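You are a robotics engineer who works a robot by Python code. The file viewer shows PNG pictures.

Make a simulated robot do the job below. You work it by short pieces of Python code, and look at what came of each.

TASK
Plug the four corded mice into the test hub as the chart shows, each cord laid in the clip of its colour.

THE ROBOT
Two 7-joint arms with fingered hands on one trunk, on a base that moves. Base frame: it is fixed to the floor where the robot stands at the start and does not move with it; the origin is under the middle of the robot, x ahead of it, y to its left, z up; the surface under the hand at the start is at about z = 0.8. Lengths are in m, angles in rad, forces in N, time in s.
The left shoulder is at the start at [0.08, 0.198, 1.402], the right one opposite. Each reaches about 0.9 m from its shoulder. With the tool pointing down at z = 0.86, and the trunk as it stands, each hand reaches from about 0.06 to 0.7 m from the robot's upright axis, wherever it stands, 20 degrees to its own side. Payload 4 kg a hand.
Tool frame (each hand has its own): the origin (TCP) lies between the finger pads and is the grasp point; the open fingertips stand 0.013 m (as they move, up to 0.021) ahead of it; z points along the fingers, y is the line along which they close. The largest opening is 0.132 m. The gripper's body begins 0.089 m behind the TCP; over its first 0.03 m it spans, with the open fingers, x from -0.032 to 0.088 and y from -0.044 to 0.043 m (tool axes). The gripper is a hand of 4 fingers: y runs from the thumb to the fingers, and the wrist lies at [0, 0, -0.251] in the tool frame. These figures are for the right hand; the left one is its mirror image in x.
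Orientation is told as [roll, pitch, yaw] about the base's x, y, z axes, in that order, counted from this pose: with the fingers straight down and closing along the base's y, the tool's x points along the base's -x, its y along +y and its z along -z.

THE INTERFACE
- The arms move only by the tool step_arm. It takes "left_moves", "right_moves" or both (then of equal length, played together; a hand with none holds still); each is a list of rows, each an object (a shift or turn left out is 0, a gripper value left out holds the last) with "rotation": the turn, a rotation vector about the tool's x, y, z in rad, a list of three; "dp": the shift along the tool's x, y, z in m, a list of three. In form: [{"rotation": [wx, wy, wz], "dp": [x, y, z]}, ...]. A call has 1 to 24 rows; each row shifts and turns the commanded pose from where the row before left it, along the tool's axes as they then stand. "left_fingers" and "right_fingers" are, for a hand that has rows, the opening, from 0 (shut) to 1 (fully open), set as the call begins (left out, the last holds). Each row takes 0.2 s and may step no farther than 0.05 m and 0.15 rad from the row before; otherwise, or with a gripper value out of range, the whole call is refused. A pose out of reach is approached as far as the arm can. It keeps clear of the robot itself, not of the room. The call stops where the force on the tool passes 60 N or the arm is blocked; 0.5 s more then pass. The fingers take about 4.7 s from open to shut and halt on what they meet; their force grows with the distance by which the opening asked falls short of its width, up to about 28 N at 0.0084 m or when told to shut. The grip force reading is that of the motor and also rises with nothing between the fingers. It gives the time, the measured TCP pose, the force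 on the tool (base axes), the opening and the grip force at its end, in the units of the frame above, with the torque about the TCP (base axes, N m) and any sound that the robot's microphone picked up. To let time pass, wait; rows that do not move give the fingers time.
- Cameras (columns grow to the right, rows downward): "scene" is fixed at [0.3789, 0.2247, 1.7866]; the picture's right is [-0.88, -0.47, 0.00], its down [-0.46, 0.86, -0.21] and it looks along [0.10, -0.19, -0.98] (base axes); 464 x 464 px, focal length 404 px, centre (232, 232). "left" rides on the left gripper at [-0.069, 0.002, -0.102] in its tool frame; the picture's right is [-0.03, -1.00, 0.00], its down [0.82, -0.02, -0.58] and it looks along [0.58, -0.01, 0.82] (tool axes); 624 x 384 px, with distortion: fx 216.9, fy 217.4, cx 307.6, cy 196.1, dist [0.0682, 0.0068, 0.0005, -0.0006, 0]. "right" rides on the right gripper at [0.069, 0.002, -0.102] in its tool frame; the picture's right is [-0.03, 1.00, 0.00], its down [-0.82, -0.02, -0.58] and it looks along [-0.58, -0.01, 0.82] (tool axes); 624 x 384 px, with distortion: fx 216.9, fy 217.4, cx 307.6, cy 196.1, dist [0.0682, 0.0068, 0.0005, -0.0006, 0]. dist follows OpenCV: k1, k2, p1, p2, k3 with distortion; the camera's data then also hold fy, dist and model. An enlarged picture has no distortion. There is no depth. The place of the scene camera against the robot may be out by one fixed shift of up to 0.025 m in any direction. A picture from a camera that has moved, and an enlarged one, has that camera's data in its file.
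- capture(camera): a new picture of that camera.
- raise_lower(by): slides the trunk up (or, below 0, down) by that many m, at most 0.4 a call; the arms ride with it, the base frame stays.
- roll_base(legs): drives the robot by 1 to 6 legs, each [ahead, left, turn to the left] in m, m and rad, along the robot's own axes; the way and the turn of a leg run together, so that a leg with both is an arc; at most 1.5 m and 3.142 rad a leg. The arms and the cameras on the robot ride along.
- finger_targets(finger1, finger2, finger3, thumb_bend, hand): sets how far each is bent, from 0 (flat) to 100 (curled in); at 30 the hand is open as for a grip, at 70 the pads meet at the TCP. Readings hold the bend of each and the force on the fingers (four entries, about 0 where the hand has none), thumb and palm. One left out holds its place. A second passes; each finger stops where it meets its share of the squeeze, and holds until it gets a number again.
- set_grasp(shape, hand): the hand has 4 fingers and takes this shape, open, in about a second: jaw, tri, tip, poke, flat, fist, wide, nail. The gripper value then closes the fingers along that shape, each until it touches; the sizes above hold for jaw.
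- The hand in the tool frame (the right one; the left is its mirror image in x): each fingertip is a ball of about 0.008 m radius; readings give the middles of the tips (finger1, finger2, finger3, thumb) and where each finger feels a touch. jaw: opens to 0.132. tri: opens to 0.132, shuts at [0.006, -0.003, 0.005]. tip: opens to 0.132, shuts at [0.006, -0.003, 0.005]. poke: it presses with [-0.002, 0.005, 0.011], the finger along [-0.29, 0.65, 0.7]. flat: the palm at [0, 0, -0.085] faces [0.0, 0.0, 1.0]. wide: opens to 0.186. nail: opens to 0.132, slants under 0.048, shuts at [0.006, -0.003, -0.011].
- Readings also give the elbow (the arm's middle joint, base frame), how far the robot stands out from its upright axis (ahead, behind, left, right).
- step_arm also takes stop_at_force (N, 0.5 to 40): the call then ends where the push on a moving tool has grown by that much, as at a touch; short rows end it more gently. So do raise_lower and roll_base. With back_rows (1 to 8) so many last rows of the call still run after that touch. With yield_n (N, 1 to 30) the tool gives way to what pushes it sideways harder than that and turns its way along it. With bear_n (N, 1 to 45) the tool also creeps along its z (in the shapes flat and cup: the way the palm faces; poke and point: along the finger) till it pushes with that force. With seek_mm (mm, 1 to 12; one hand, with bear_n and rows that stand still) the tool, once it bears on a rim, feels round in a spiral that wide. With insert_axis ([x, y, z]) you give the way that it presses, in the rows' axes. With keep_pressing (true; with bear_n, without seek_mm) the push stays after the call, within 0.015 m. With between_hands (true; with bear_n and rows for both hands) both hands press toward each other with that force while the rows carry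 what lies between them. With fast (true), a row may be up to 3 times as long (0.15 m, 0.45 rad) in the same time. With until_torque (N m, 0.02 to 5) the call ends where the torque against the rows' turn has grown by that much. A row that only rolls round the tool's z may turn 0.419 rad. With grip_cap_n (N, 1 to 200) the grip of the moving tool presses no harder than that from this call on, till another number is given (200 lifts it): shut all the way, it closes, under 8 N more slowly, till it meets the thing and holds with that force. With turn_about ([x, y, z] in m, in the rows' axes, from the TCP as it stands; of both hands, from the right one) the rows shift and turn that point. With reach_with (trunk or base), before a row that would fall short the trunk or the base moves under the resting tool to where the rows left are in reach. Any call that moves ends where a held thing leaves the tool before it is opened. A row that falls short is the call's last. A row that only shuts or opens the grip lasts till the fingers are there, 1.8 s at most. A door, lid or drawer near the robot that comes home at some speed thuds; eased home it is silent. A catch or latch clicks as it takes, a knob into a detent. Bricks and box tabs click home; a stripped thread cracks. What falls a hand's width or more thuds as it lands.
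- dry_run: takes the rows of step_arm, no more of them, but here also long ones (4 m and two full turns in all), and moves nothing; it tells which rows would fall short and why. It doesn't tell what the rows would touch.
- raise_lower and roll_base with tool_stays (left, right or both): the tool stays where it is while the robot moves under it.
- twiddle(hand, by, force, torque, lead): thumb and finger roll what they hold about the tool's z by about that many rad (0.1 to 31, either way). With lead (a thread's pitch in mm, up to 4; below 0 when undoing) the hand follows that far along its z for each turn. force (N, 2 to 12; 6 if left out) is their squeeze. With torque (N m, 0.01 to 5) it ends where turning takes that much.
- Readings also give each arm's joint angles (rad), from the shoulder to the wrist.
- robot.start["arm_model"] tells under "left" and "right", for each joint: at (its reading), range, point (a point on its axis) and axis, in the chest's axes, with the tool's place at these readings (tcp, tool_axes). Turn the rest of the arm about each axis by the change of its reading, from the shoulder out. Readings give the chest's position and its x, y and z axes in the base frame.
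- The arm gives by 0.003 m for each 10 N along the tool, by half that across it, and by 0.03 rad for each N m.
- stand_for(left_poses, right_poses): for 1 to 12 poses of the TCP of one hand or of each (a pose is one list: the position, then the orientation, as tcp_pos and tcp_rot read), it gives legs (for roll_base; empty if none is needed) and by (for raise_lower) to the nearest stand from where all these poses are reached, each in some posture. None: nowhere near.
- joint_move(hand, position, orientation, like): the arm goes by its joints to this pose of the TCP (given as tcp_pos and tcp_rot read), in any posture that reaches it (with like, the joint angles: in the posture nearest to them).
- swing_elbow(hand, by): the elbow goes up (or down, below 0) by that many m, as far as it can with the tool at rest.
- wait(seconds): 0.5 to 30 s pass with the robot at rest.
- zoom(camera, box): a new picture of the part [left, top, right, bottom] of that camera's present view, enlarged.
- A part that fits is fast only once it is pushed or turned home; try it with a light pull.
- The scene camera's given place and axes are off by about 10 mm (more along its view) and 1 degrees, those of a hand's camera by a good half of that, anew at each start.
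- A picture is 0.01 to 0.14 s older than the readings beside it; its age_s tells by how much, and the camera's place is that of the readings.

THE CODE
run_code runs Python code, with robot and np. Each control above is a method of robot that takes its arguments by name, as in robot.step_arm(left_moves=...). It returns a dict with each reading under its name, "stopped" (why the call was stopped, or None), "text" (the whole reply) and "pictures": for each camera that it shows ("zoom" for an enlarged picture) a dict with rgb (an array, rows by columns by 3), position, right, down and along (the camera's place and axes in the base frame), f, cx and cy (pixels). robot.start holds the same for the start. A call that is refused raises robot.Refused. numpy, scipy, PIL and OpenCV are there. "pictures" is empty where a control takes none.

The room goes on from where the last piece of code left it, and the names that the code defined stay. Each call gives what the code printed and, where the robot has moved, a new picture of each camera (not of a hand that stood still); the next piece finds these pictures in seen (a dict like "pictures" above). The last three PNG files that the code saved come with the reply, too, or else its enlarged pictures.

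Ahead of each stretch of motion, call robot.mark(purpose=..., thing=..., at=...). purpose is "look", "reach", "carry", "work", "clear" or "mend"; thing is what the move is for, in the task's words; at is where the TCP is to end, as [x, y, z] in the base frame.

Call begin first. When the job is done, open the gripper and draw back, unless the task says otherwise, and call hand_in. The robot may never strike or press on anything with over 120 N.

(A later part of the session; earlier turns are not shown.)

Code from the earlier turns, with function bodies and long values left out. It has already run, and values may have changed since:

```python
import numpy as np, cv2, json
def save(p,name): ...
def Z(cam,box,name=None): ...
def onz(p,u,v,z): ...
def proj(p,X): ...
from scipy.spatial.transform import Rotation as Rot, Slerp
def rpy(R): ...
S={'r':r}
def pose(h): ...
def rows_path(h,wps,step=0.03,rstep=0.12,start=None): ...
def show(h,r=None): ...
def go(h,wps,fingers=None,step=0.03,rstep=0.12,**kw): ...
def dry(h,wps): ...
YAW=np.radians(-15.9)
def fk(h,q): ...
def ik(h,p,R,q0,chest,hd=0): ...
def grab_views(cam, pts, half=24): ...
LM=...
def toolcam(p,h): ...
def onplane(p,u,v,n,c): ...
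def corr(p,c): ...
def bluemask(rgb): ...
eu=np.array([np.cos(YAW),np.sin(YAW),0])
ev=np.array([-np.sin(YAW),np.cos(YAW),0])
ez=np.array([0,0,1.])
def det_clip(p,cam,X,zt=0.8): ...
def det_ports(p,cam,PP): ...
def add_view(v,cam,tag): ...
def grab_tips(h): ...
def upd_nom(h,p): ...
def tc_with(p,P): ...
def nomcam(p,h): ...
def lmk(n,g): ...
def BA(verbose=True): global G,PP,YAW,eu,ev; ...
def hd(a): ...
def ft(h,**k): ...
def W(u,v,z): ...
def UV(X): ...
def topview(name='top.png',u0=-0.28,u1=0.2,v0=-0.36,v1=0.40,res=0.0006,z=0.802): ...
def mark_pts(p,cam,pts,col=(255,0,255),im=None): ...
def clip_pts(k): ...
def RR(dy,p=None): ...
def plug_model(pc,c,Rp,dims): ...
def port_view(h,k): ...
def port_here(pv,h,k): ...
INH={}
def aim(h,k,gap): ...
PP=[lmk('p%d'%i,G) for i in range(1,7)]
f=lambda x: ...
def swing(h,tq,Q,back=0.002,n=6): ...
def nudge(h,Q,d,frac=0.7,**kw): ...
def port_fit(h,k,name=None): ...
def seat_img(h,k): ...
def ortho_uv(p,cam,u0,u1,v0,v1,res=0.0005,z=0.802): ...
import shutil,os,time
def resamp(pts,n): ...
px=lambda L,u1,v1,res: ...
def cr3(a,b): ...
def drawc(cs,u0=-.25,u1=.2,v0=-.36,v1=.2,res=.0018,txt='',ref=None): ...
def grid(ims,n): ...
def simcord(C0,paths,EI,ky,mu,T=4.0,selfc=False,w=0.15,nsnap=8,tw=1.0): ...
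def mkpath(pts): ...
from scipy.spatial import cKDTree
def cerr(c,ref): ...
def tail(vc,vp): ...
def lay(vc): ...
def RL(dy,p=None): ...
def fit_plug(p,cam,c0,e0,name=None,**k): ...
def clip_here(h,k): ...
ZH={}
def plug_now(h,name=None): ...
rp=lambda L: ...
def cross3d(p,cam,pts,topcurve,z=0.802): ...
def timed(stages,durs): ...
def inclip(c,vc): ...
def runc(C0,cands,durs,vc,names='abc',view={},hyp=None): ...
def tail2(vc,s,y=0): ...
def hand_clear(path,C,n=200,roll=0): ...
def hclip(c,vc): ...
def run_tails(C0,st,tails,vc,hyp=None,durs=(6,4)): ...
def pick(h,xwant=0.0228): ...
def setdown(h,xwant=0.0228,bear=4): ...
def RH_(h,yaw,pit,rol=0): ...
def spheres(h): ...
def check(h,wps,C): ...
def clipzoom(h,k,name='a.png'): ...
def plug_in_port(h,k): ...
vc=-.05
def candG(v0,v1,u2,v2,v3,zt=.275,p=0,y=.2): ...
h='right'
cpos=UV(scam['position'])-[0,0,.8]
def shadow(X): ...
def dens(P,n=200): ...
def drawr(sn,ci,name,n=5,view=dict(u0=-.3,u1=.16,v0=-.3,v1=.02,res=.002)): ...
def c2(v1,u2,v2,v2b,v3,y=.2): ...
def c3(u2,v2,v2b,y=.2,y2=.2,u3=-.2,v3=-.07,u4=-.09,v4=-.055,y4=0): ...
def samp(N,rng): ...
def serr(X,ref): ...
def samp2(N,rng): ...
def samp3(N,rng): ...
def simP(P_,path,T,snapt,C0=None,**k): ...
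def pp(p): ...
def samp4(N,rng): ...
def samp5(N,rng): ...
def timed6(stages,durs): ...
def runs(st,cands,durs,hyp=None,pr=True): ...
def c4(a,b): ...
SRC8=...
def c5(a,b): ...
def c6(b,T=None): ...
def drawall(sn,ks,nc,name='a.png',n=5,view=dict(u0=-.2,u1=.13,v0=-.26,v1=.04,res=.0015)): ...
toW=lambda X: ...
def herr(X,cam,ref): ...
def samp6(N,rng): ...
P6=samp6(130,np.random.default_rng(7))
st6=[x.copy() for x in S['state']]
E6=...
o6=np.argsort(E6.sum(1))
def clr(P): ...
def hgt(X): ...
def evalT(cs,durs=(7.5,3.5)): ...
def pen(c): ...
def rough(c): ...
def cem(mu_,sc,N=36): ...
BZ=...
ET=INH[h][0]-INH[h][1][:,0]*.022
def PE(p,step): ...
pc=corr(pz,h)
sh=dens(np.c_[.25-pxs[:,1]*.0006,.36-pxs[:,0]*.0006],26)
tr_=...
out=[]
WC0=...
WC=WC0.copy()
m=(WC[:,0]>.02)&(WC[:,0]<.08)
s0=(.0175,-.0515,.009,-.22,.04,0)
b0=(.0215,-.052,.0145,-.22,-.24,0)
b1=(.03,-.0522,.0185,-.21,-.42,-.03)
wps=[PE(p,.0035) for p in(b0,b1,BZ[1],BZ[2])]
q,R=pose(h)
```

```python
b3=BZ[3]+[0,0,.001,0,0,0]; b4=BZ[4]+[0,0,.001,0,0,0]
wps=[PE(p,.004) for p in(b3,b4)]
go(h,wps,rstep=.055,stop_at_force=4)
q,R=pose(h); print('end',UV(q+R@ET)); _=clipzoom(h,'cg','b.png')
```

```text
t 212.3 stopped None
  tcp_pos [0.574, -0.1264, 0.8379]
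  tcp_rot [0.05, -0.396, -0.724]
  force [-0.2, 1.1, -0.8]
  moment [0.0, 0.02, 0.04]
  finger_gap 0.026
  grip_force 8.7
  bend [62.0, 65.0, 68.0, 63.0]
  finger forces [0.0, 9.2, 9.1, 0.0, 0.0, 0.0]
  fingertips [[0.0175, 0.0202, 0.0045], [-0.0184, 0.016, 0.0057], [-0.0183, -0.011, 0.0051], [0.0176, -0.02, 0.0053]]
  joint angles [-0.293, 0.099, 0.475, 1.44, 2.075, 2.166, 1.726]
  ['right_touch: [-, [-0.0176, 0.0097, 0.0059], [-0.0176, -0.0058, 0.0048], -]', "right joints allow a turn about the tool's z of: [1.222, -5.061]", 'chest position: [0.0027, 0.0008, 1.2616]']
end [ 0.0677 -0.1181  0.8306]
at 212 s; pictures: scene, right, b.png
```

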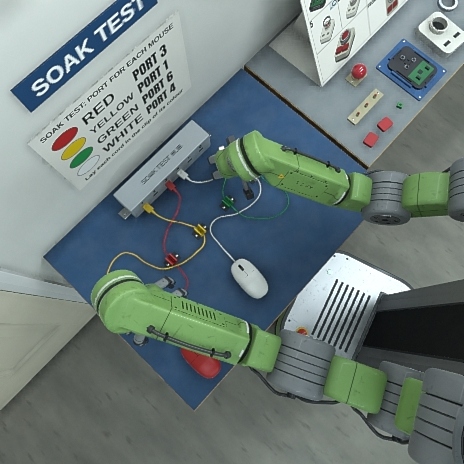

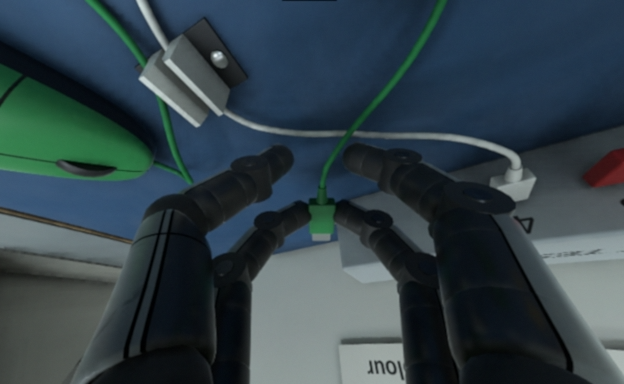

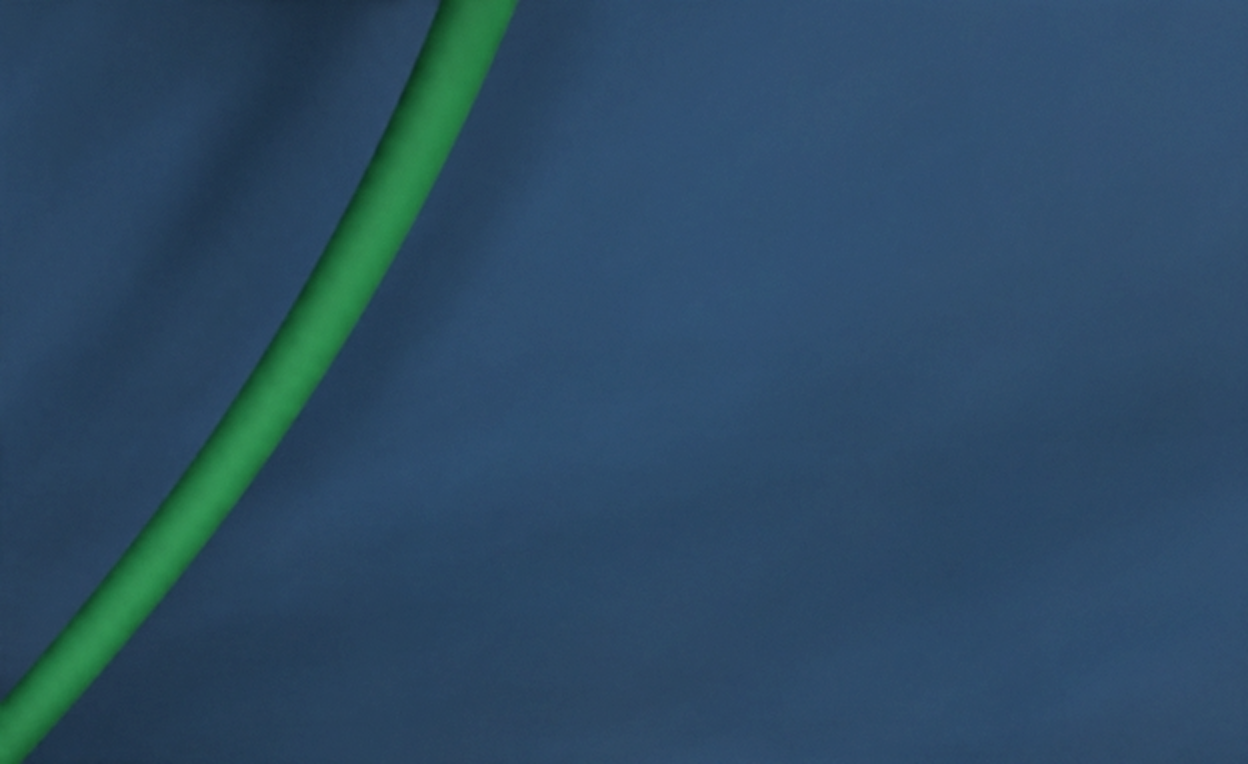

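```python
def zat(cam,X,hw,name=None):
    p=robot.capture(camera=cam)['pictures'][cam]; u,v=proj(corr(p,cam),X)[0]; H_,W_=p['rgb'].shape[:2]; hh=hw*H_/W_
    u=min(max(u,hw),W_-hw); v=min(max(v,hh),H_-hh); return Z(cam,[int(u-hw),int(v-hh),int(u+hw),int(v+hh)],name)
_=topview('tv.png',-0.18,0.2,-0.3,0.05,0.0006)
_=zat('scene',LM['cg']+ez*.01,18,'a.png'); _=zat('left',LM['cg']+ez*.01,55,'b.png')
```

```text
at 212 s; pictures: tv.png, a.png, b.png
```

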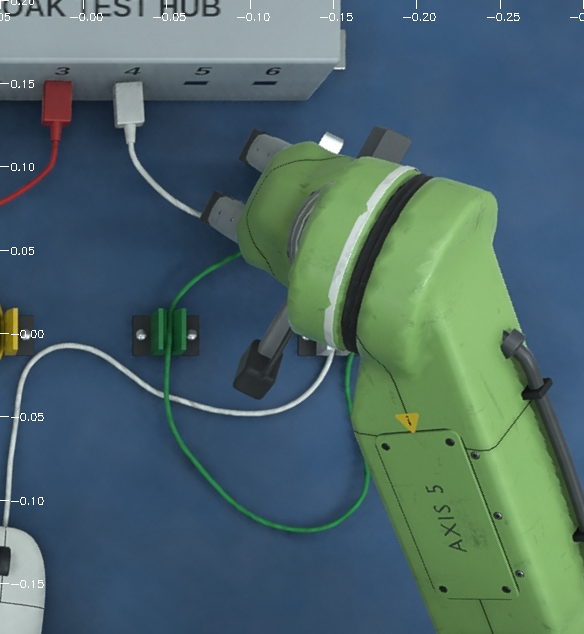

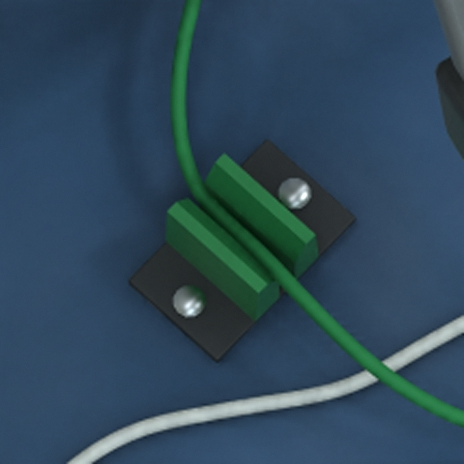

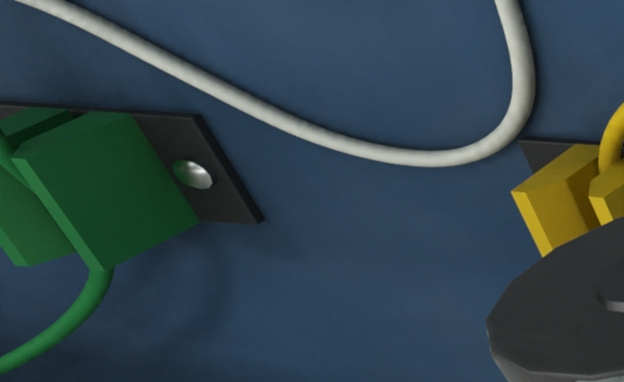

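```python
pxs=np.array([(240,255),(215,266),(190,283),(174,305),(170,335),(167,370),(167,405),(174,435),(190,462),(215,490),(245,515),(280,528),(315,529),(345,518),(364,493),(369,470)])
refG6=dens(np.c_[.2-pxs[:,1]*.0006,.05-pxs[:,0]*.0006],50)
plz=Z('left',[0,110,150,260],'b.png')
t0=time.time(); o_=o6[:70]
ex=[[(-.022,-.0517,.0305,0,0),(-.021,-.048,.022),(-.02,-.048,.022)],[(-.019,-.049,.029),(.0173,-.0507,.0245,-.22,-.01)],[(.018,-.0523,.0092,-.22,0)],[b0,b1,tuple(BZ[1]),tuple(BZ[2])],[tuple(b3),(.0677,-.1181,.0306,-.45,-.38,.05)]]
sn8,_=simP(P6[o_],timed6(ex,(4,2.2,1.5,4.7,3.2)),15.6,[12.4,15.6],state=[x[o_] for x in st6],muc=.6); st8=[x.copy() for x in S['state']]
e8=np.array([serr(X,refG6) for X in sn8[1]])
for j in np.argsort(e8*2+E6[o_].mean(1))[:16]: i=o_[j]; print(j,i,'%.1f %.1f'%(e8[j]*1e3,E6[i].mean()*1e3),inclip(sn8[0,j],vc),inclip(sn8[1,j],vc),pp(P6[i])[:36],'tw %.2f'%P6[i,6])
print(time.time()-t0)
```

```text
12 26 2.9 4.8 in 4-7 in 9-10 EI 7.3e-05 ky 23.3 mu 0.51 tau 1.53  tw 0.64
62 36 2.9 6.0 in 4-6 in 10-11 EI 6.9e-05 ky 30.7 mu 1.05 tau 0.34  tw 1.25
15 71 3.5 4.9 in 3-5 in 9-10 EI 6.6e-05 ky 32.4 mu 0.66 tau 1.10  tw 0.86
14 45 3.6 4.8 in 6-8 in 12-13 EI 8.6e-05 ky 25.5 mu 0.66 tau 0.06  tw 1.07
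33 70 3.4 5.2 in 4-5 in 10-11 EI 8.2e-05 ky 36.7 mu 0.76 tau 0.34  tw 0.96
31 14 3.5 5.2 in 6-8 in 10-12 EI 7.4e-05 ky 25.5 mu 0.60 tau 0.07  tw 0.98
24 125 3.6 5.0 in 4-6 in 8-9 EI 6.3e-05 ky 26.8 mu 0.67 tau 0.31  tw 1.00
49 117 3.5 5.7 in 3-5 in 8-9 EI 6.0e-05 ky 32.5 mu 0.71 tau 0.47  tw 0.91
59 81 3.6 5.9 in 7-9 in 12-13 EI 9.6e-05 ky 22.9 mu 0.55 tau 0.25  tw 1.03
66 73 3.7 6.1 in 8-11 in 12-14 EI 8.2e-05 ky 19.4 mu 0.45 tau 0.20  tw 0.89
41 47 4.0 5.4 in 4-5 in 10-11 EI 7.6e-05 ky 36.8 mu 0.64 tau 0.66  tw 0.90
67 95 3.7 6.2 in 8-10 in 12-13 EI 8.6e-05 ky 16.7 mu 0.44 tau 0.31  tw 1.06
25 78 4.3 5.0 in 4-5 in 10-11 EI 7.7e-05 ky 37.9 mu 0.68 tau 0.31  tw 0.97
42 104 4.1 5.4 in 5-7 in 10-11 EI 9.3e-05 ky 18.5 mu 0.80 tau 0.83  tw 0.98
10 43 4.5 4.6 in 7-9 in 12-13 EI 9.1e-05 ky 19.1 mu 0.91 tau 0.49  tw 0.58
44 3 4.3 5.5 in 4-7 in 8-10 EI 6.3e-05 ky 21.6 mu 0.41 tau 1.02  tw 0.79
87.84383463859558
at 212 s; pictures: b.png
```

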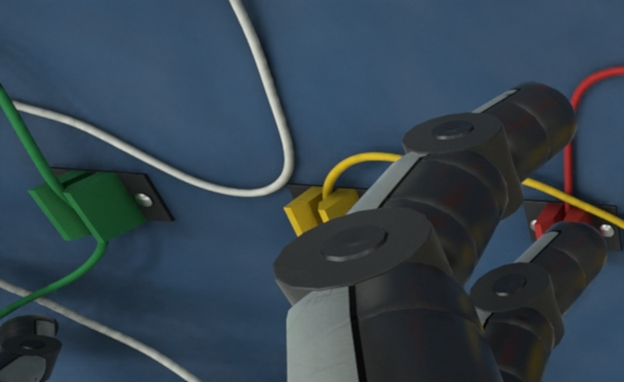

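```python
def tri_trace(pz,cam,pts,shp,zmax=.04):
    pc=corr(pz,cam); tr_=cKDTree(dens(np.array(pts,float),800)); out=[]
    for s_ in shp:
        zs_=np.linspace(0,zmax,321); X=np.c_[cpos[:2]+(s_-cpos[:2])*((cpos[2]-zs_)/(cpos[2]-.002))[:,None],zs_]; d=tr_.query(proj(pc,toW(X)))[0]
        if d.min()<1: out.append(X[d.argmin()])
    return np.array(out)
print(tri_trace(plz,'left',[(0,92),(14,120),(30,147),(45,172),(60,193)],refG6).round(4))
print(tri_trace(plz,'left',[(102,242),(96,258),(75,277),(40,293),(0,313)],refG6).round(4))
pc=corr(plz,'left'); im=plz['rgb'].copy()
for du in(-.012,.012):
    for dv,z in[(-.0054,.018),(.0054,.018),(.00225,.0125),(-.00225,.0125),(.02,.001),(-.02,.001)]:
        cv2.circle(im,tuple(proj(pc,LM['cg']+eu*du+ev*dv+ez*z)[0].round().astype(int)),1,(255,0,255),-1)
save(cv2.resize(im[100:330,:220],None,fx=3,fy=3),'b.png')
```

```text
[[-0.012  -0.0482  0.0162]
 [-0.0179 -0.0476  0.0166]
 [-0.0237 -0.0471  0.0168]
 [-0.0294 -0.0471  0.0164]
 [-0.0351 -0.0472  0.0158]
 [-0.0409 -0.0473  0.0152]
 [-0.0465 -0.0479  0.0141]
 [-0.0518 -0.0496  0.0121]]
[[ 0.0445 -0.0885  0.0023]
 [ 0.0409 -0.0819  0.0071]
 [ 0.0372 -0.0757  0.011 ]
 [ 0.0337 -0.0706  0.012 ]
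 [ 0.0301 -0.0655  0.013 ]
 [ 0.0267 -0.0609  0.0128]
 [ 0.0224 -0.058   0.0108]
 [ 0.0179 -0.0547  0.01  ]]
at 212 s; pictures: b.png
```

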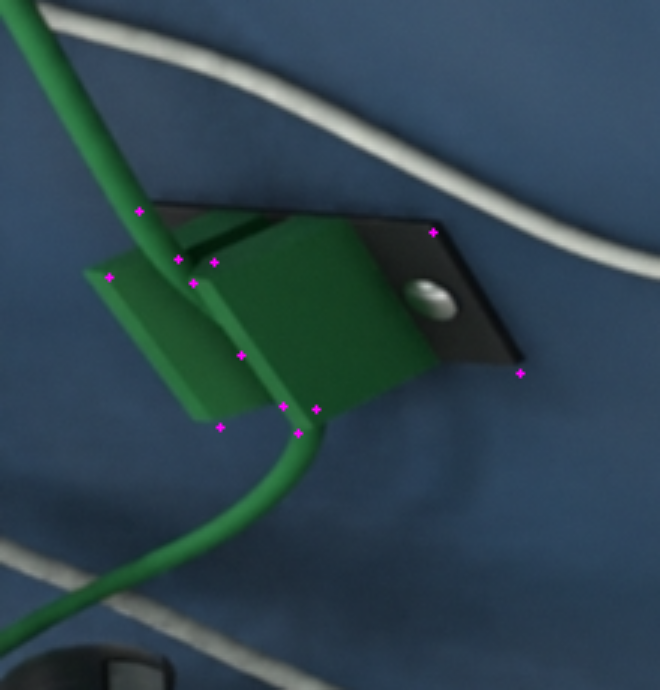

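```python
def zprof(X,us=(.025,.012,0,-.012,-.025,-.04,-.055)):
    d=dens(X[22:],300); return np.array([d[np.argmin(np.abs(d[:,0]-u)),2] for u in us])
zr_=np.array([.0115,.0095,.012,.0147,.0155,.0142,.010]); ez8=np.array([np.sqrt(((zprof(X)-zr_)**2).mean()) for X in sn8[1]]); oj=np.argsort(ez8*2+e8)
for j in oj[:12]: i=o_[j]; print(j,i,'%.1f %.1f'%(e8[j]*1e3,E6[i].mean()*1e3),(zprof(sn8[1,j])*1e3).round(0),pp(P6[i])[:36],'tw %.2f'%P6[i,6])
```

```text
62 36 2.9 6.0 [14. 11. 10. 11. 12. 12.  9.] EI 6.9e-05 ky 30.7 mu 1.05 tau 0.34  tw 1.25
25 78 4.3 5.0 [13. 10. 10. 11. 13. 13. 10.] EI 7.7e-05 ky 37.9 mu 0.68 tau 0.31  tw 0.97
33 70 3.4 5.2 [14. 10. 10. 11. 13. 12.  8.] EI 8.2e-05 ky 36.7 mu 0.76 tau 0.34  tw 0.96
41 47 4.0 5.4 [13. 10. 10. 11. 13. 11.  8.] EI 7.6e-05 ky 36.8 mu 0.64 tau 0.66  tw 0.90
14 45 3.6 4.8 [16. 13. 12. 12. 12. 11.  8.] EI 8.6e-05 ky 25.5 mu 0.66 tau 0.06  tw 1.07
59 81 3.6 5.9 [16. 13. 13. 12. 12. 10.  8.] EI 9.6e-05 ky 22.9 mu 0.55 tau 0.25  tw 1.03
15 71 3.5 4.9 [13.  9.  9. 10. 11.  9.  6.] EI 6.6e-05 ky 32.4 mu 0.66 tau 1.10  tw 0.86
27 52 7.0 5.1 [10.  8.  9. 11. 13. 13.  9.] EI 5.7e-05 ky 38.6 mu 0.74 tau 0.11  tw 1.21
60 123 5.4 5.9 [15. 11. 11. 11. 11.  9.  7.] EI 7.5e-05 ky 20.9 mu 0.35 tau 1.00  tw 1.01
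31 14 3.5 5.2 [15. 12. 11. 10.  9.  7.  5.] EI 7.4e-05 ky 25.5 mu 0.60 tau 0.07  tw 0.98
56 124 6.0 5.8 [15. 11. 11. 11. 11.  9.  7.] EI 8.5e-05 ky 23.2 mu 0.49 tau 1.42  tw 0.72
54 69 9.2 5.8 [14. 10. 10. 12. 14. 14. 11.] EI 6.3e-05 ky 29.1 mu 0.44 tau 0.24  tw 0.94
at 212 s; pictures: none, as the robot has not moved
```

```python
SRC9=SRC8.replace("tau2=1):","tau2=1,balls=None):").replace("        if len(nm[0]):","""        if balls is not None:
            tk,bp=balls; tt=it*dt; kk=min(len(tk)-2,np.searchsorted(tk,tt,'right')-1); ff=min(1,(tt-tk[kk])/(tk[kk+1]-tk[kk])); bx=bp[:,kk]*(1-ff)+bp[:,kk+1]*ff
            if it%25==0: nq=np.nonzero(((xs[:,:,:,None]-bx[:,None,None])**2).sum(-1)<.0135**2); sq=SS[nq[2]]
            if len(nq[0]):
                g=x[nq[0],nq[1]]*(1-sq)+x[nq[0],nq[1]+1]*sq-bx[nq[0],nq[3]]; dn=np.sqrt((g*g).sum(1,keepdims=True)); fn=kc*.5*np.maximum(0,.00975-dn); g=g/dn*fn; gn=np.c_[g,fn]
                for ii,ww in((nq[1],1-sq),(nq[1]+1,sq)): np.add.at(F,(nq[0],ii),g*ww); np.add.at(FN,(nq[0],ii),gn*ww)
        if len(nm[0]):""")
exec(SRC9)
sj=[62,25,27,54]; HG=P6[o_[sj]]; stn=[x[sj] for x in st8]; e0=(.0677,-.1181,.0306,-.45,-.38,.05)
fin2=[(.09,-.1,.0315),(.095,-.1,.0315),(.105,-.1,.0315)]; pe=fin2[-1]
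def pair(u,v,z): return [(u,v-.008,z),(u,v+.008,z)]
def runb(st,cs,durs,tk,muc=.6):
    n=len(HG); paths=[timed6(c[0],durs) for c in cs for _ in HG]; bp=np.array([[pair(*b) for b in c[1]] for c in cs for _ in HG])
    sn,Tm=simP(np.concatenate([HG]*len(cs)),paths,sum(durs),list(np.cumsum(durs)),state=[np.concatenate([a]*len(cs)) for a in st],muc=muc,balls=(np.array(tk,float),bp))
    for c in range(len(cs)): print(c,[[inclip(sn[k,c*n+j],vc) for j in range(n)] for k in(-2,-1)])
    return sn
up=(-.024,-.049,.06); dnb=(-.024,-.05,.0105); none=[(-.024,-.049,.2)]*5; lid=[up,dnb,dnb,up,up]
plain=[[e0,e0],[tuple(BZ[5])],fin2,[pe]]
over=[[e0,e0],[(.075,-.15,.028,-.6,-.2),(.085,-.2,.02,-.7,0),(.09,-.15,.025,-.1,0),(.088,-.11,.03,.2,0)],fin2,[pe]]
over2=[[e0,e0],[(.075,-.15,.028,-.6,-.2),(.085,-.17,.02,-.7,0),(.09,-.14,.025,-.1,0),(.088,-.11,.03,.1,0)],fin2,[pe]]
t0=time.time(); sn=runb(stn,[(plain,none),(plain,lid),(over,lid),(over2,lid)],(2,6,4,5),(0,1.8,12,13.5,17)); print(time.time()-t0)
drawall(sn,(2,3),4,n=4,view=dict(u0=-.14,u1=.13,v0=-.26,v1=.02,res=.0011))
```

```text
0 [['in 13-16', 'out', 'in 14-16', 'out'], ['in 13-16', 'out', 'in 14-16', 'out']]
1 [['in 6-11', 'in 7-11', 'in 6-9', 'in 7-11'], ['in 7-11', 'in 8-11', 'in 7-9', 'in 7-11']]
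2 [['out', 'out', 'out', 'out'], ['out', 'out', 'out', 'out']]
3 [['out', 'out', 'in 3-21', 'in 4-5'], ['out', 'out', 'in 3-21', 'in 7-8']]
38.64944577217102
at 212 s; pictures: a.png
```

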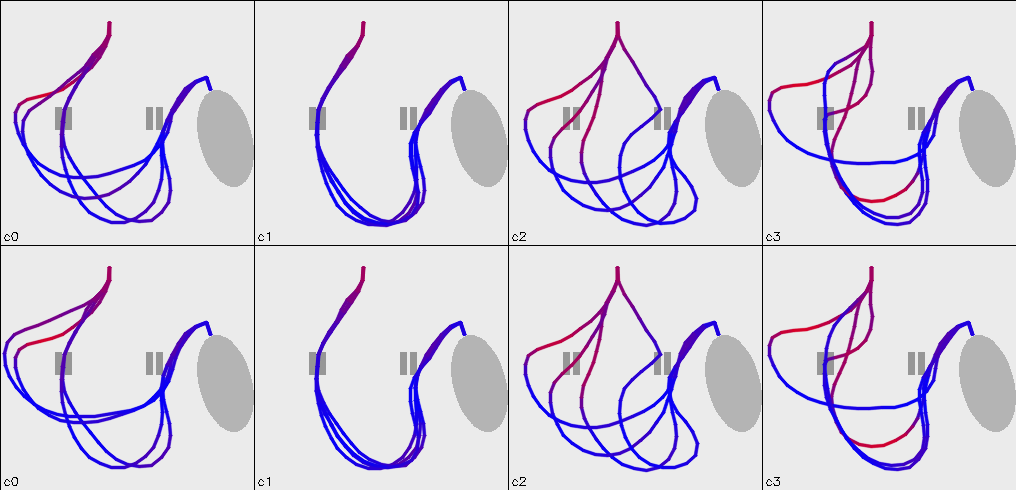

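```python
sj=[62,25,27,54,27,54]; HG=P6[o_[sj]].copy(); HG[:,0]*=[1.3,1.2,1.2,1.1,1.6,1.4]; stn=[x[sj] for x in st8]
def var(*pts): return ([[e0,e0],list(pts),[pts[-1]]],none)
cs_=[var((.078,-.11,.029,-.25,-.2),(.082,-.102,.031,0,0)),var((.072,-.113,.028,-.25,-.2),(.074,-.11,.028,0,0)),var((.07,-.117,.028,-.25,-.2),(.07,-.117,.027,0,0)),var((.074,-.108,.03,-.25,-.2),(.076,-.1,.031,0,0)),var((.072,-.113,.03,-.2,-.3),(.074,-.11,.03,.2,-.15))]
t0=time.time(); sn=runb(stn,cs_,(2,3,3),(0,1,2,3,8)); print(time.time()-t0)
print((np.array([zprof(X) for X in sn[0,:6]])*1e3).round(0))
for c in range(5): print(c,(np.mean([zprof(X) for X in sn[2,c*6:c*6+4]],0)*1e3).round(1))
```

```text
0 [['in 11-12', 'in 11-12', 'in 8-11', 'in 12-13', 'in 8-11', 'in 12-12'], ['in 11-12', 'in 11-12', 'in 8-11', 'in 12-13', 'in 8-11', 'in 12-12']]
1 [['in 10-11', 'in 10-11', 'in 8-11', 'in 11-12', 'in 8-11', 'in 10-12'], ['in 10-11', 'in 10-11', 'in 8-11', 'in 11-12', 'in 8-11', 'in 10-12']]
2 [['in 10-11', 'in 10-11', 'in 8-11', 'in 10-12', 'in 8-11', 'in 10-12'], ['in 10-11', 'in 10-11', 'in 8-11', 'in 10-12', 'in 8-11', 'in 10-12']]
3 [['in 10-11', 'in 10-11', 'in 7-11', 'in 10-12', 'in 7-11', 'in 10-12'], ['in 10-11', 'in 10-11', 'in 7-11', 'in 10-12', 'in 7-11', 'in 10-12']]
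4 [['in 11-12', 'in 10-11', 'in 8-11', 'in 12-13', 'in 8-11', 'in 11-12'], ['in 11-12', 'in 10-11', 'in 8-11', 'in 12-13', 'in 8-11', 'in 12-13']]
25.167467832565308
[[14. 11. 10. 11. 12. 12.  9.]
 [13. 10. 10. 11. 13. 13. 10.]
 [10.  8.  9. 11. 13. 13.  9.]
 [14. 10. 10. 12. 14. 14. 11.]
 [ 9.  8.  9. 11. 13. 13.  9.]
 [14. 10. 10. 12. 14. 14. 11.]]
0 [13.3 11.  11.  12.  13.1 12.   8.4]
1 [13.3  9.9  9.9 11.3 12.9 12.6  9.5]
2 [13.7  9.9 10.  11.4 12.9 12.6  9.4]
3 [12.7  9.5  9.9 11.4 13.2 12.9  9.8]
4 [13.5 10.8 10.7 11.7 12.9 11.9  8.5]
at 212 s; pictures: none, as the robot has not moved
```

```python
LT=np.array([-.018,0,.005]); QL=RH_('left',-.15,-.52)
def LE(u,v,z,step,Q=None): 
    Q=QL if Q is None else Q; return (W(u,v,.8+z)-Q@LT,Q,step)
print(rpy(RH_('left',0,0)),S['r']['left_tcp_rot'],UV(LE(-.025,-.05,.0105,0)[0]),UV(LE(-.025,-.05,.0105,0)[0]+QL@[.018,0,.005]),UV(LE(-.025,-.05,.0105,0)[0]+QL@[0,0,-.251]))
rrows=rows_path('right',[PE((.074,-.108,.031,-.25,-.2),.003),PE((.077,-.1,.032,0,0),.003)],rstep=.06)
lrows=rows_path('left',[(W(-.075,.22,.90),RH_('left',0,-.03),.016),LE(-.045,.0,.055,.02,RH_('left',-.15,-.47)),LE(-.028,-.049,.038,.011)])
print(len(rrows),len(lrows)); rrows+=[{}]*(len(lrows)-len(rrows))
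print(robot.dry_run(left_moves=lrows,right_moves=rrows)['text'])
l2=rows_path('left',[LE(-.025,-.05,.0105,.02)],start=LE(-.028,-.049,.038,0)[:2])
print(robot.dry_run(left_moves=lrows+l2,right_moves=rrows+[{}]*len(l2))['text'])
```

```text
[0.     0.     2.8657] [-0.005, -0.05, 2.911] [-0.012  -0.052   0.8238] [ 0.0059 -0.0547  0.8284] [-0.1353 -0.0333  1.0416]
11 19
every row is in reach
left fingertips at the last pose, as now bent (base frame): [[0.482, -0.092, 0.838], [0.51, -0.104, 0.857], [0.561, 0.006, 0.856], [0.532, 0.019, 0.838]]
right fingertips at the last pose, as now bent (base frame): [[0.58, -0.091, 0.837], [0.614, -0.105, 0.836], [0.606, -0.131, 0.837], [0.569, -0.129, 0.837]]
every row is in reach
left fingertips at the last pose, as now bent (base frame): [[0.484, -0.094, 0.811], [0.513, -0.106, 0.83], [0.563, 0.004, 0.828], [0.535, 0.017, 0.811]]
right fingertips at the last pose, as now bent (base frame): [[0.58, -0.091, 0.837], [0.614, -0.105, 0.836], [0.606, -0.131, 0.837], [0.569, -0.129, 0.837]]
at 212 s; pictures: scene
```

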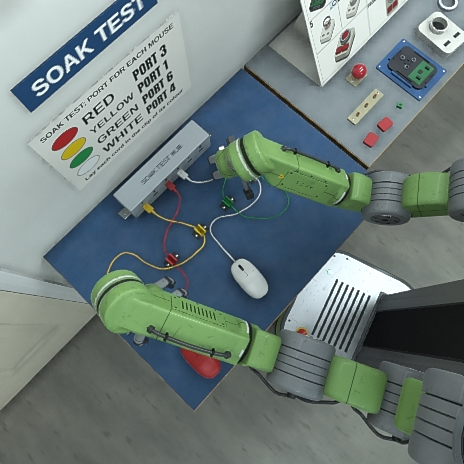

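```python
robot.mark(purpose='reach',thing='green cord behind the green clip',at=LE(-.025,-.05,.0105,0)[0].tolist())
S['r']=robot.step_arm(left_moves=lrows,right_moves=rrows,left_fingers=0.008); show('left'); show('right')
ql,Rl=pose('left'); print('lid',UV(ql+Rl@LT)); _=clipzoom('left','cg','b.png'); _=clipzoom('right','cg','a.png')
```

```text
t 216.7 stopped None
  tcp_pos [0.5197, -0.0404, 0.8529]
  tcp_rot [-0.001, 0.518, 2.719]
  force [-0.9, 0.5, -0.5]
  moment [0.0, -0.01, 0.02]
  finger_gap 0.0002
  grip_force 5.4
  bend [71.0, 71.0, 71.0, 70.0]
  finger forces [0.0, 0.0, 0.0, 0.0, 0.1, 0.0]
  fingertips [[-0.018, 0.0061, 0.0055], [0.0172, 0.0049, 0.0053], [0.018, -0.0047, 0.0055], [-0.0183, -0.0049, 0.0047]]
  joint angles [-0.524, -0.199, 0.724, 1.499, 2.52, 1.819, 1.087]
  ['right_touch: [-, [-0.018, 0.0097, 0.0053], [-0.0179, -0.0059, 0.0049], -]', "left joints allow a turn about the tool's z of: [4.189, -1.92]", "right joints allow a turn about the tool's z of: [1.92, -4.363]", 'chest position: [0.003, -0.001, 1.2621]']
t 216.7 stopped None
  tcp_pos [0.5929, -0.1156, 0.8415]
  tcp_rot [0.002, -0.01, -0.279]
  force [0.1, 0.7, 0.3]
  moment [-0.03, -0.02, 0.03]
  finger_gap 0.026
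  grip_force 9.3
  bend [62.0, 65.0, 68.0, 63.0]
  finger forces [0.0, 9.2, 9.2, 0.1, 0.1, 0.0]
  fingertips [[0.0175, 0.0202, 0.0045], [-0.0184, 0.016, 0.0057], [-0.0183, -0.011, 0.0051], [0.0176, -0.02, 0.0053]]
  joint angles [-0.161, 0.372, 0.515, 1.023, 2.201, 2.436, 1.073]
  ['right_touch: [-, [-0.018, 0.0097, 0.0053], [-0.0179, -0.0059, 0.0049], -]', "left joints allow a turn about the tool's z of: [4.189, -1.92]", "right joints allow a turn about the tool's z of: [1.92, -4.363]", 'chest position: [0.003, -0.001, 1.2621]']
lid [-0.0258 -0.0488  0.8396]
at 217 s; pictures: scene, right, left, b.png, a.png
```

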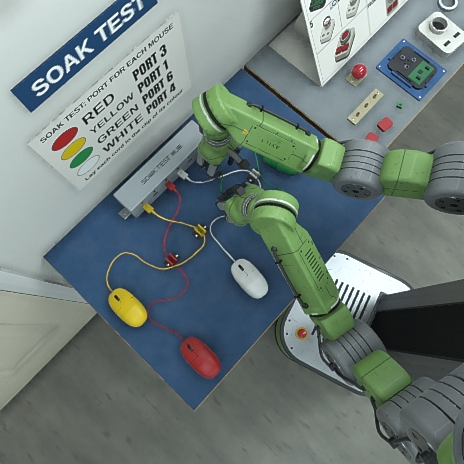

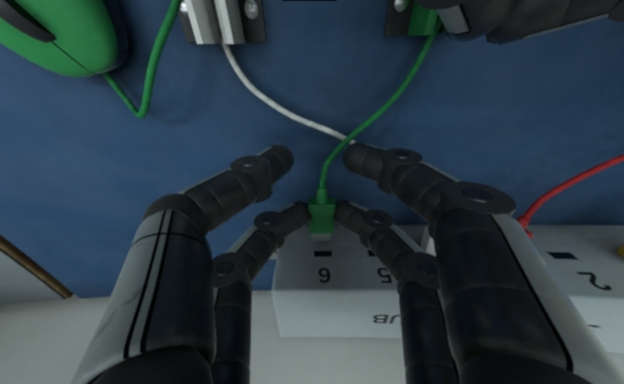

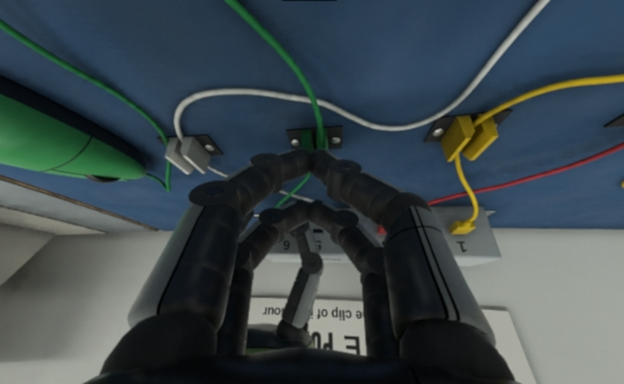

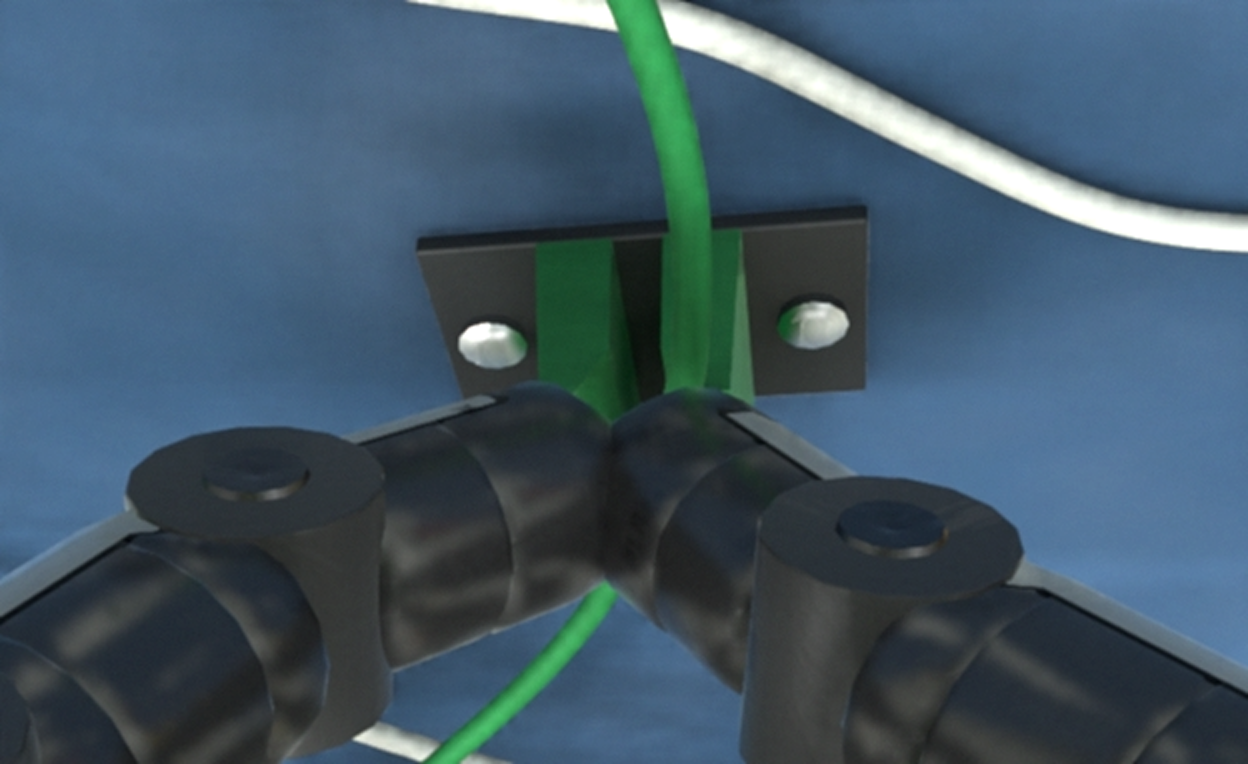

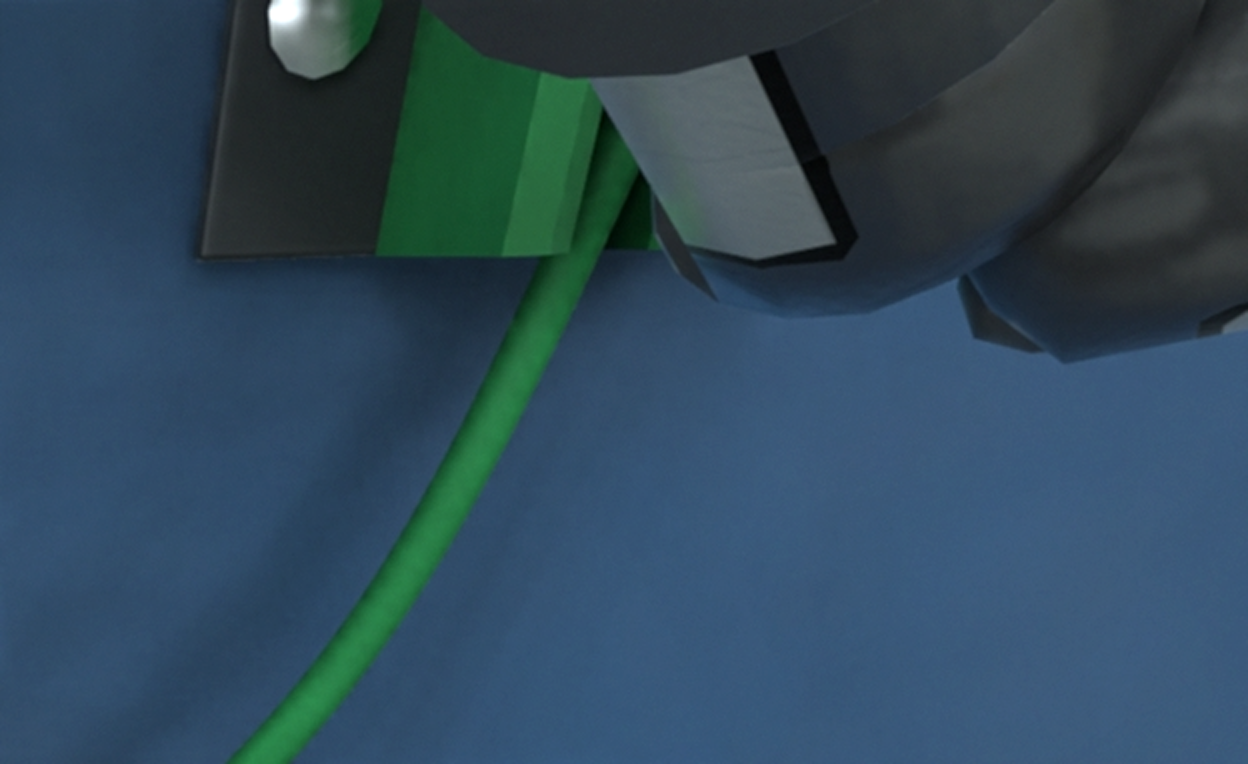

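```python
pz=Z('left',[250,85,380,165],'b.png'); pc=corr(pz,'left'); a_=pz['rgb'].astype(float); gm=(a_[...,1]-a_[...,2])
for row in range(60,240,20):
    w_=gm[row].clip(0)*(gm[row]>25); cx_=(w_*np.arange(len(w_))).sum()/w_.sum()+.5
    print(row,round(cx_),[UV(onz(pc,cx_,row+.5,z))[:2].round(4) for z in(.812,.817)])
cc,_=clip_here('left','cg'); print(cc)
ql,Rl=pose('left'); tp=np.array(S['r']['left_fingertips']); print([UV(ql+Rl@t).round(4) for t in tp]); print(proj(pc,ql+Rl@((tp[0]+tp[3])/2)))
```

```text
60 299 [array([-0.0473, -0.0447]), array([-0.0516, -0.0441])]
80 307 [array([-0.0444, -0.0441]), array([-0.0489, -0.0436])]
100 314 [array([-0.0415, -0.0436]), array([-0.0461, -0.0431])]
120 321 [array([-0.0384, -0.0431]), array([-0.0431, -0.0426])]
140 327 [array([-0.0352, -0.0427]), array([-0.0401, -0.0422])]
160 331 [array([-0.0318, -0.0424]), array([-0.0369, -0.0419])]
180 335 [array([-0.0283, -0.0422]), array([-0.0336, -0.0418])]
200 338 [array([-0.0247, -0.0422]), array([-0.0302, -0.0417])]
220 338 [array([-0.0209, -0.0424]), array([-0.0266, -0.0419])]
screw [ 0.0015 -0.0326  0.8017] 27.9
screw [ 0.0015 -0.0636  0.8017] 32.4
[ 0.0015 -0.0481  0.8017]
[array([-0.0265, -0.0549,  0.8392]), array([ 0.0039, -0.0582,  0.8568]), array([ 0.0061, -0.0488,  0.857 ]), array([-0.0255, -0.0439,  0.8398])]
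[[275.6679 374.863 ]]
at 217 s; pictures: b.png
```

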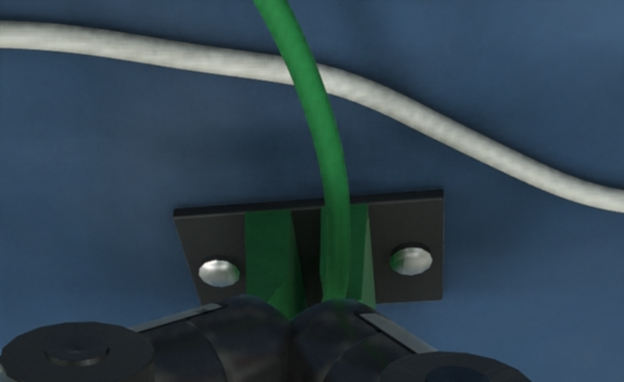

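```python
robot.mark(purpose='work',thing='green cord, held down in the green clip',at=LE(-.0245,-.049,.012,0)[0].tolist())
go('left',[LE(-.0255,-.0437,.029,.004),LE(-.025,-.0437,.022,.0035),LE(-.0245,-.0482,.0125,.003)],stop_at_force=3)
ql,Rl=pose('left'); print('lid',UV(ql+Rl@LT)); _=Z('left',[240,110,380,196],'b.png'); _=clipzoom('right','cg','a.png'); print(S['r']['right_tcp_pos'],S['r']['right_finger forces'])
```

```text
t 219.0 stopped None
  tcp_pos [0.5192, -0.0409, 0.8257]
  tcp_rot [0.001, 0.518, 2.719]
  force [-0.3, 0.1, 0.3]
  moment [0.0, 0.01, 0.0]
  finger_gap 0.0002
  grip_force 27.7
  bend [71.0, 72.0, 72.0, 71.0]
  finger forces [0.1, 0.0, 0.0, 0.0, 0.0, 0.1]
  fingertips [[-0.0187, 0.0048, 0.004], [0.0175, 0.0042, 0.0043], [0.0179, -0.005, 0.0039], [-0.0187, -0.0034, 0.0043]]
  joint angles [-0.52, -0.194, 0.667, 1.484, 2.566, 1.723, 1.133]
  ['right_touch: [-, [-0.0182, 0.0101, 0.0066], [-0.0172, -0.0054, 0.0051], -]', "left joints allow a turn about the tool's z of: [4.189, -1.92]", 'chest position: [0.003, -0.0008, 1.2621]']
lid [-0.0262 -0.0495  0.8124]
[0.5929, -0.1154, 0.8415] [0.0, 9.1, 9.2, 0.1, 0.1, 0.0]
at 219 s; pictures: scene, left, b.png, a.png
```

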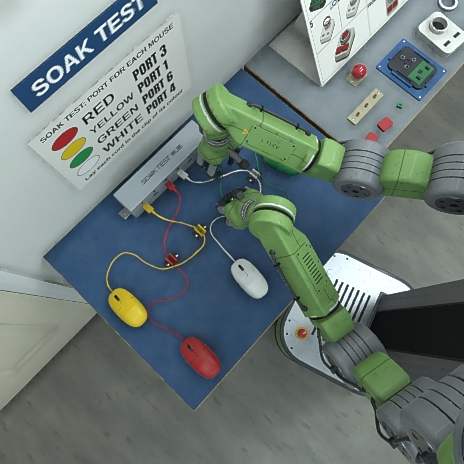

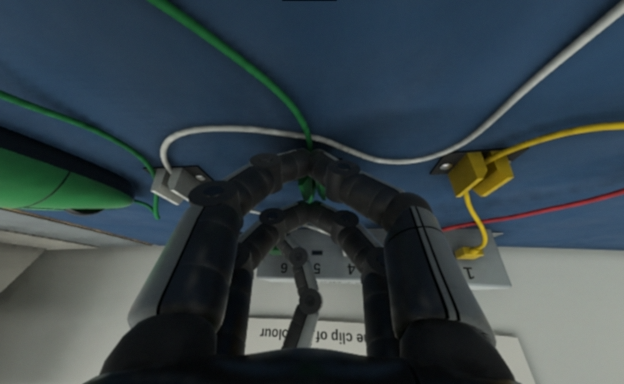

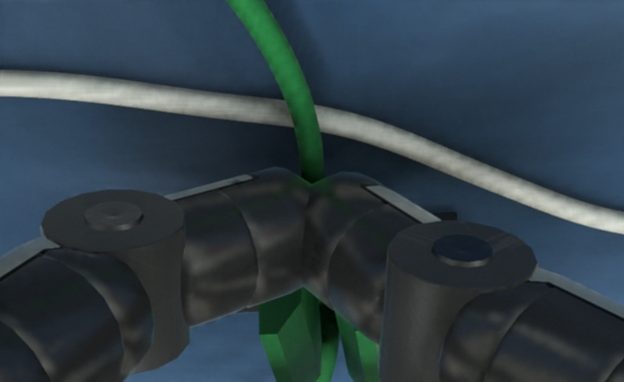

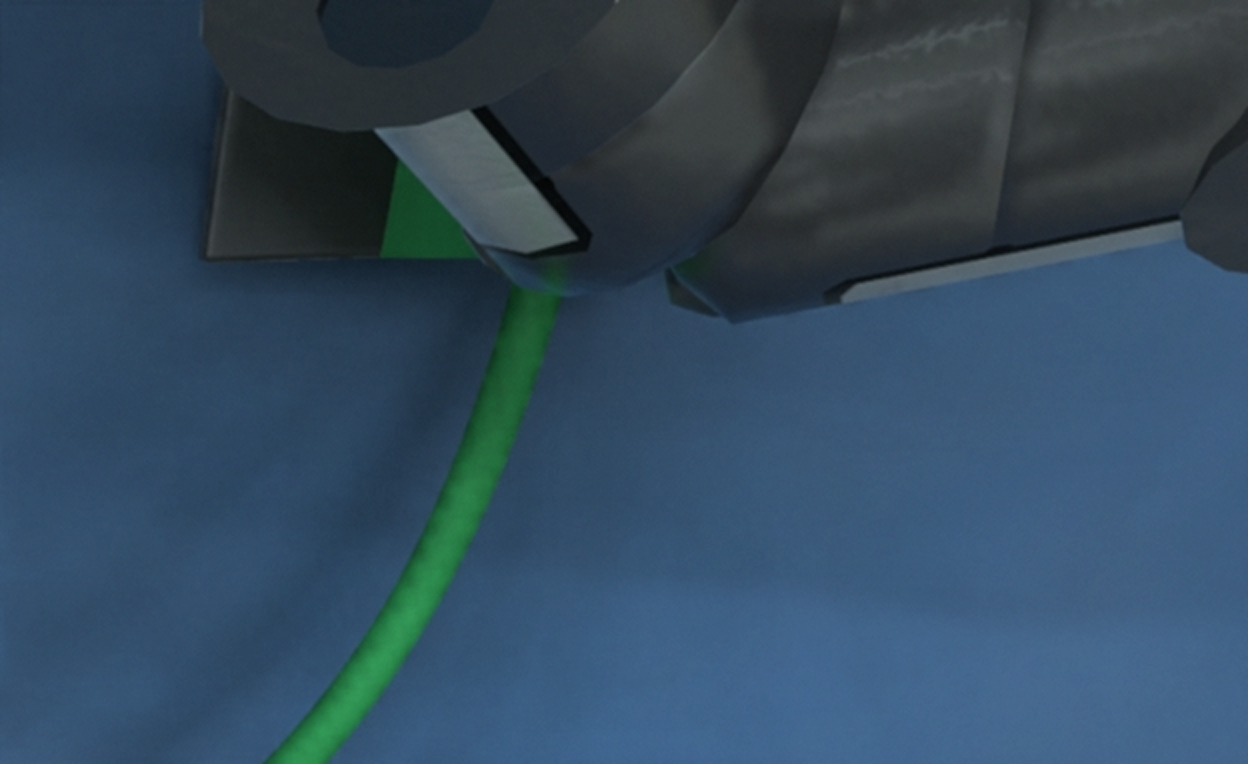

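```python
h='right'; q,R=pose(h); INH[h]=(np.array([-.023,.0023,.0078]),R.T@Rot.from_euler('z',YAW).as_matrix())
for zh in(None,.0068,.0078):
    ZH[h]=zh; _=plug_now(h); tq,Q,e=aim(h,6,0)
print(UV(PP[5]))
```

```text
plug [ 0.0992 -0.1012  0.8363] rpy [ 0.0077 -0.0019 -0.006 ] tip [ 0.1202 -0.1013  0.8363] in hand [-0.0211  0.0023  0.0053] res 0.18
plug [ 0.0993 -0.1012  0.8362] rpy [ 0.0076 -0.0024 -0.0057] tip [ 0.1203 -0.1013  0.8363] in hand [-0.0212  0.0023  0.0054] res 0.17
port edges {2: 11, 3: 0, 4: 0, 5: 10, 6: 24} port [ 0.1398 -0.0999  0.8316] [ 0.0009 -0.0013]
port - tip (u,v,z) [ 0.0195  0.0014 -0.0047]
plug [ 0.1004 -0.1011  0.8348] rpy [ 0.0096 -0.0219 -0.0045] tip [ 0.1214 -0.1012  0.8353] in hand [-0.0223  0.0023  0.0068] res 0.12
plug [ 0.1004 -0.1011  0.8348] rpy [ 0.0091 -0.0221 -0.0052] tip [ 0.1214 -0.1012  0.8353] in hand [-0.0223  0.0023  0.0068] res 0.13
port edges {2: 10, 3: 0, 4: 0, 5: 10, 6: 24} port [ 0.1397 -0.0999  0.8317] [ 0.0006 -0.0019]
port - tip (u,v,z) [ 0.0183  0.0014 -0.0036]
plug [ 0.1011 -0.101   0.8338] rpy [ 0.014  -0.0355 -0.0023] tip [ 0.1221 -0.1011  0.8346] in hand [-0.023   0.0024  0.0078] res 0.19
plug [ 0.1011 -0.101   0.8338] rpy [ 0.0153 -0.036  -0.0022] tip [ 0.1221 -0.1011  0.8346] in hand [-0.023   0.0024  0.0078] res 0.19
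port edges {2: 11, 3: 0, 4: 1, 5: 10, 6: 24} port [ 0.1396 -0.0999  0.8318] [-0.0005  0.0022]
port - tip (u,v,z) [ 0.0175  0.0012 -0.0028]
[ 0.1393 -0.1003  0.8315]
at 219 s; pictures: a.png
```

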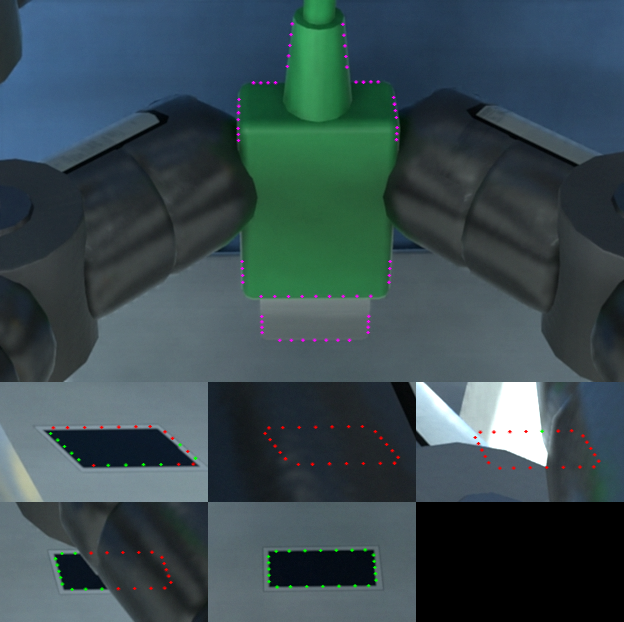

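```python
ZH[h]=.0066; _=plug_now(h); tq,Q,e=aim(h,6,.0035)
robot.mark(purpose='carry',thing='green plug to port 6',at=tq.tolist())
q,R=pose(h); mid=q+(tq-q)*.55; mid[2]=tq[2]+.0003
go(h,[(mid,Q,.003),(tq,Q,.0025)],stop_at_force=4)
tq,Q,e=aim(h,6,0)
```

```text
plug [ 0.1002 -0.1011  0.835 ] rpy [ 0.0084 -0.0197 -0.0052] tip [ 0.1212 -0.1013  0.8354] in hand [-0.0221  0.0023  0.0066] res 0.11
plug [ 0.1002 -0.1011  0.835 ] rpy [ 0.011  -0.0194 -0.0052] tip [ 0.1212 -0.1012  0.8354] in hand [-0.0221  0.0023  0.0066] res 0.11
port edges {2: 12, 3: 0, 4: 0, 5: 10, 6: 24} port [ 0.1397 -0.0999  0.8316] [ 0.0007 -0.0016]
port - tip (u,v,z) [ 0.0185  0.0014 -0.0038]
t 221.2 stopped None
  tcp_pos [0.6069, -0.1179, 0.8391]
  tcp_rot [-0.01, 0.012, -0.274]
  force [-0.2, -0.4, -0.6]
  moment [0.02, 0.0, 0.02]
  finger_gap 0.026
  grip_force 9.3
  bend [62.0, 65.0, 68.0, 63.0]
  finger forces [0.0, 9.3, 9.1, 0.0, 0.0, 0.0]
  fingertips [[0.0175, 0.0202, 0.0045], [-0.0184, 0.016, 0.0057], [-0.0183, -0.011, 0.0051], [0.0176, -0.02, 0.0053]]
  joint angles [-0.154, 0.469, 0.45, 0.944, 2.232, 2.395, 1.093]
  ['right_touch: [-, [-0.0186, 0.0102, 0.0061], [-0.0177, -0.0057, 0.0048], -]', "right joints allow a turn about the tool's z of: [1.92, -4.363]", 'chest position: [0.0031, -0.0008, 1.2621]']
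plug [ 0.1146 -0.0986  0.8319] rpy [-0.0023 -0.0096 -0.009 ] tip [ 0.1356 -0.0987  0.8321] in hand [-0.0221  0.0024  0.0066] res 0.12
port edges {3: 1, 4: 0, 5: 1, 6: 23} port [ 0.1424 -0.0999  0.8291] [-0.0007  0.0001]
port - tip (u,v,z) [ 0.0068 -0.0012 -0.003 ]
at 221 s; pictures: scene, right, a.png
```

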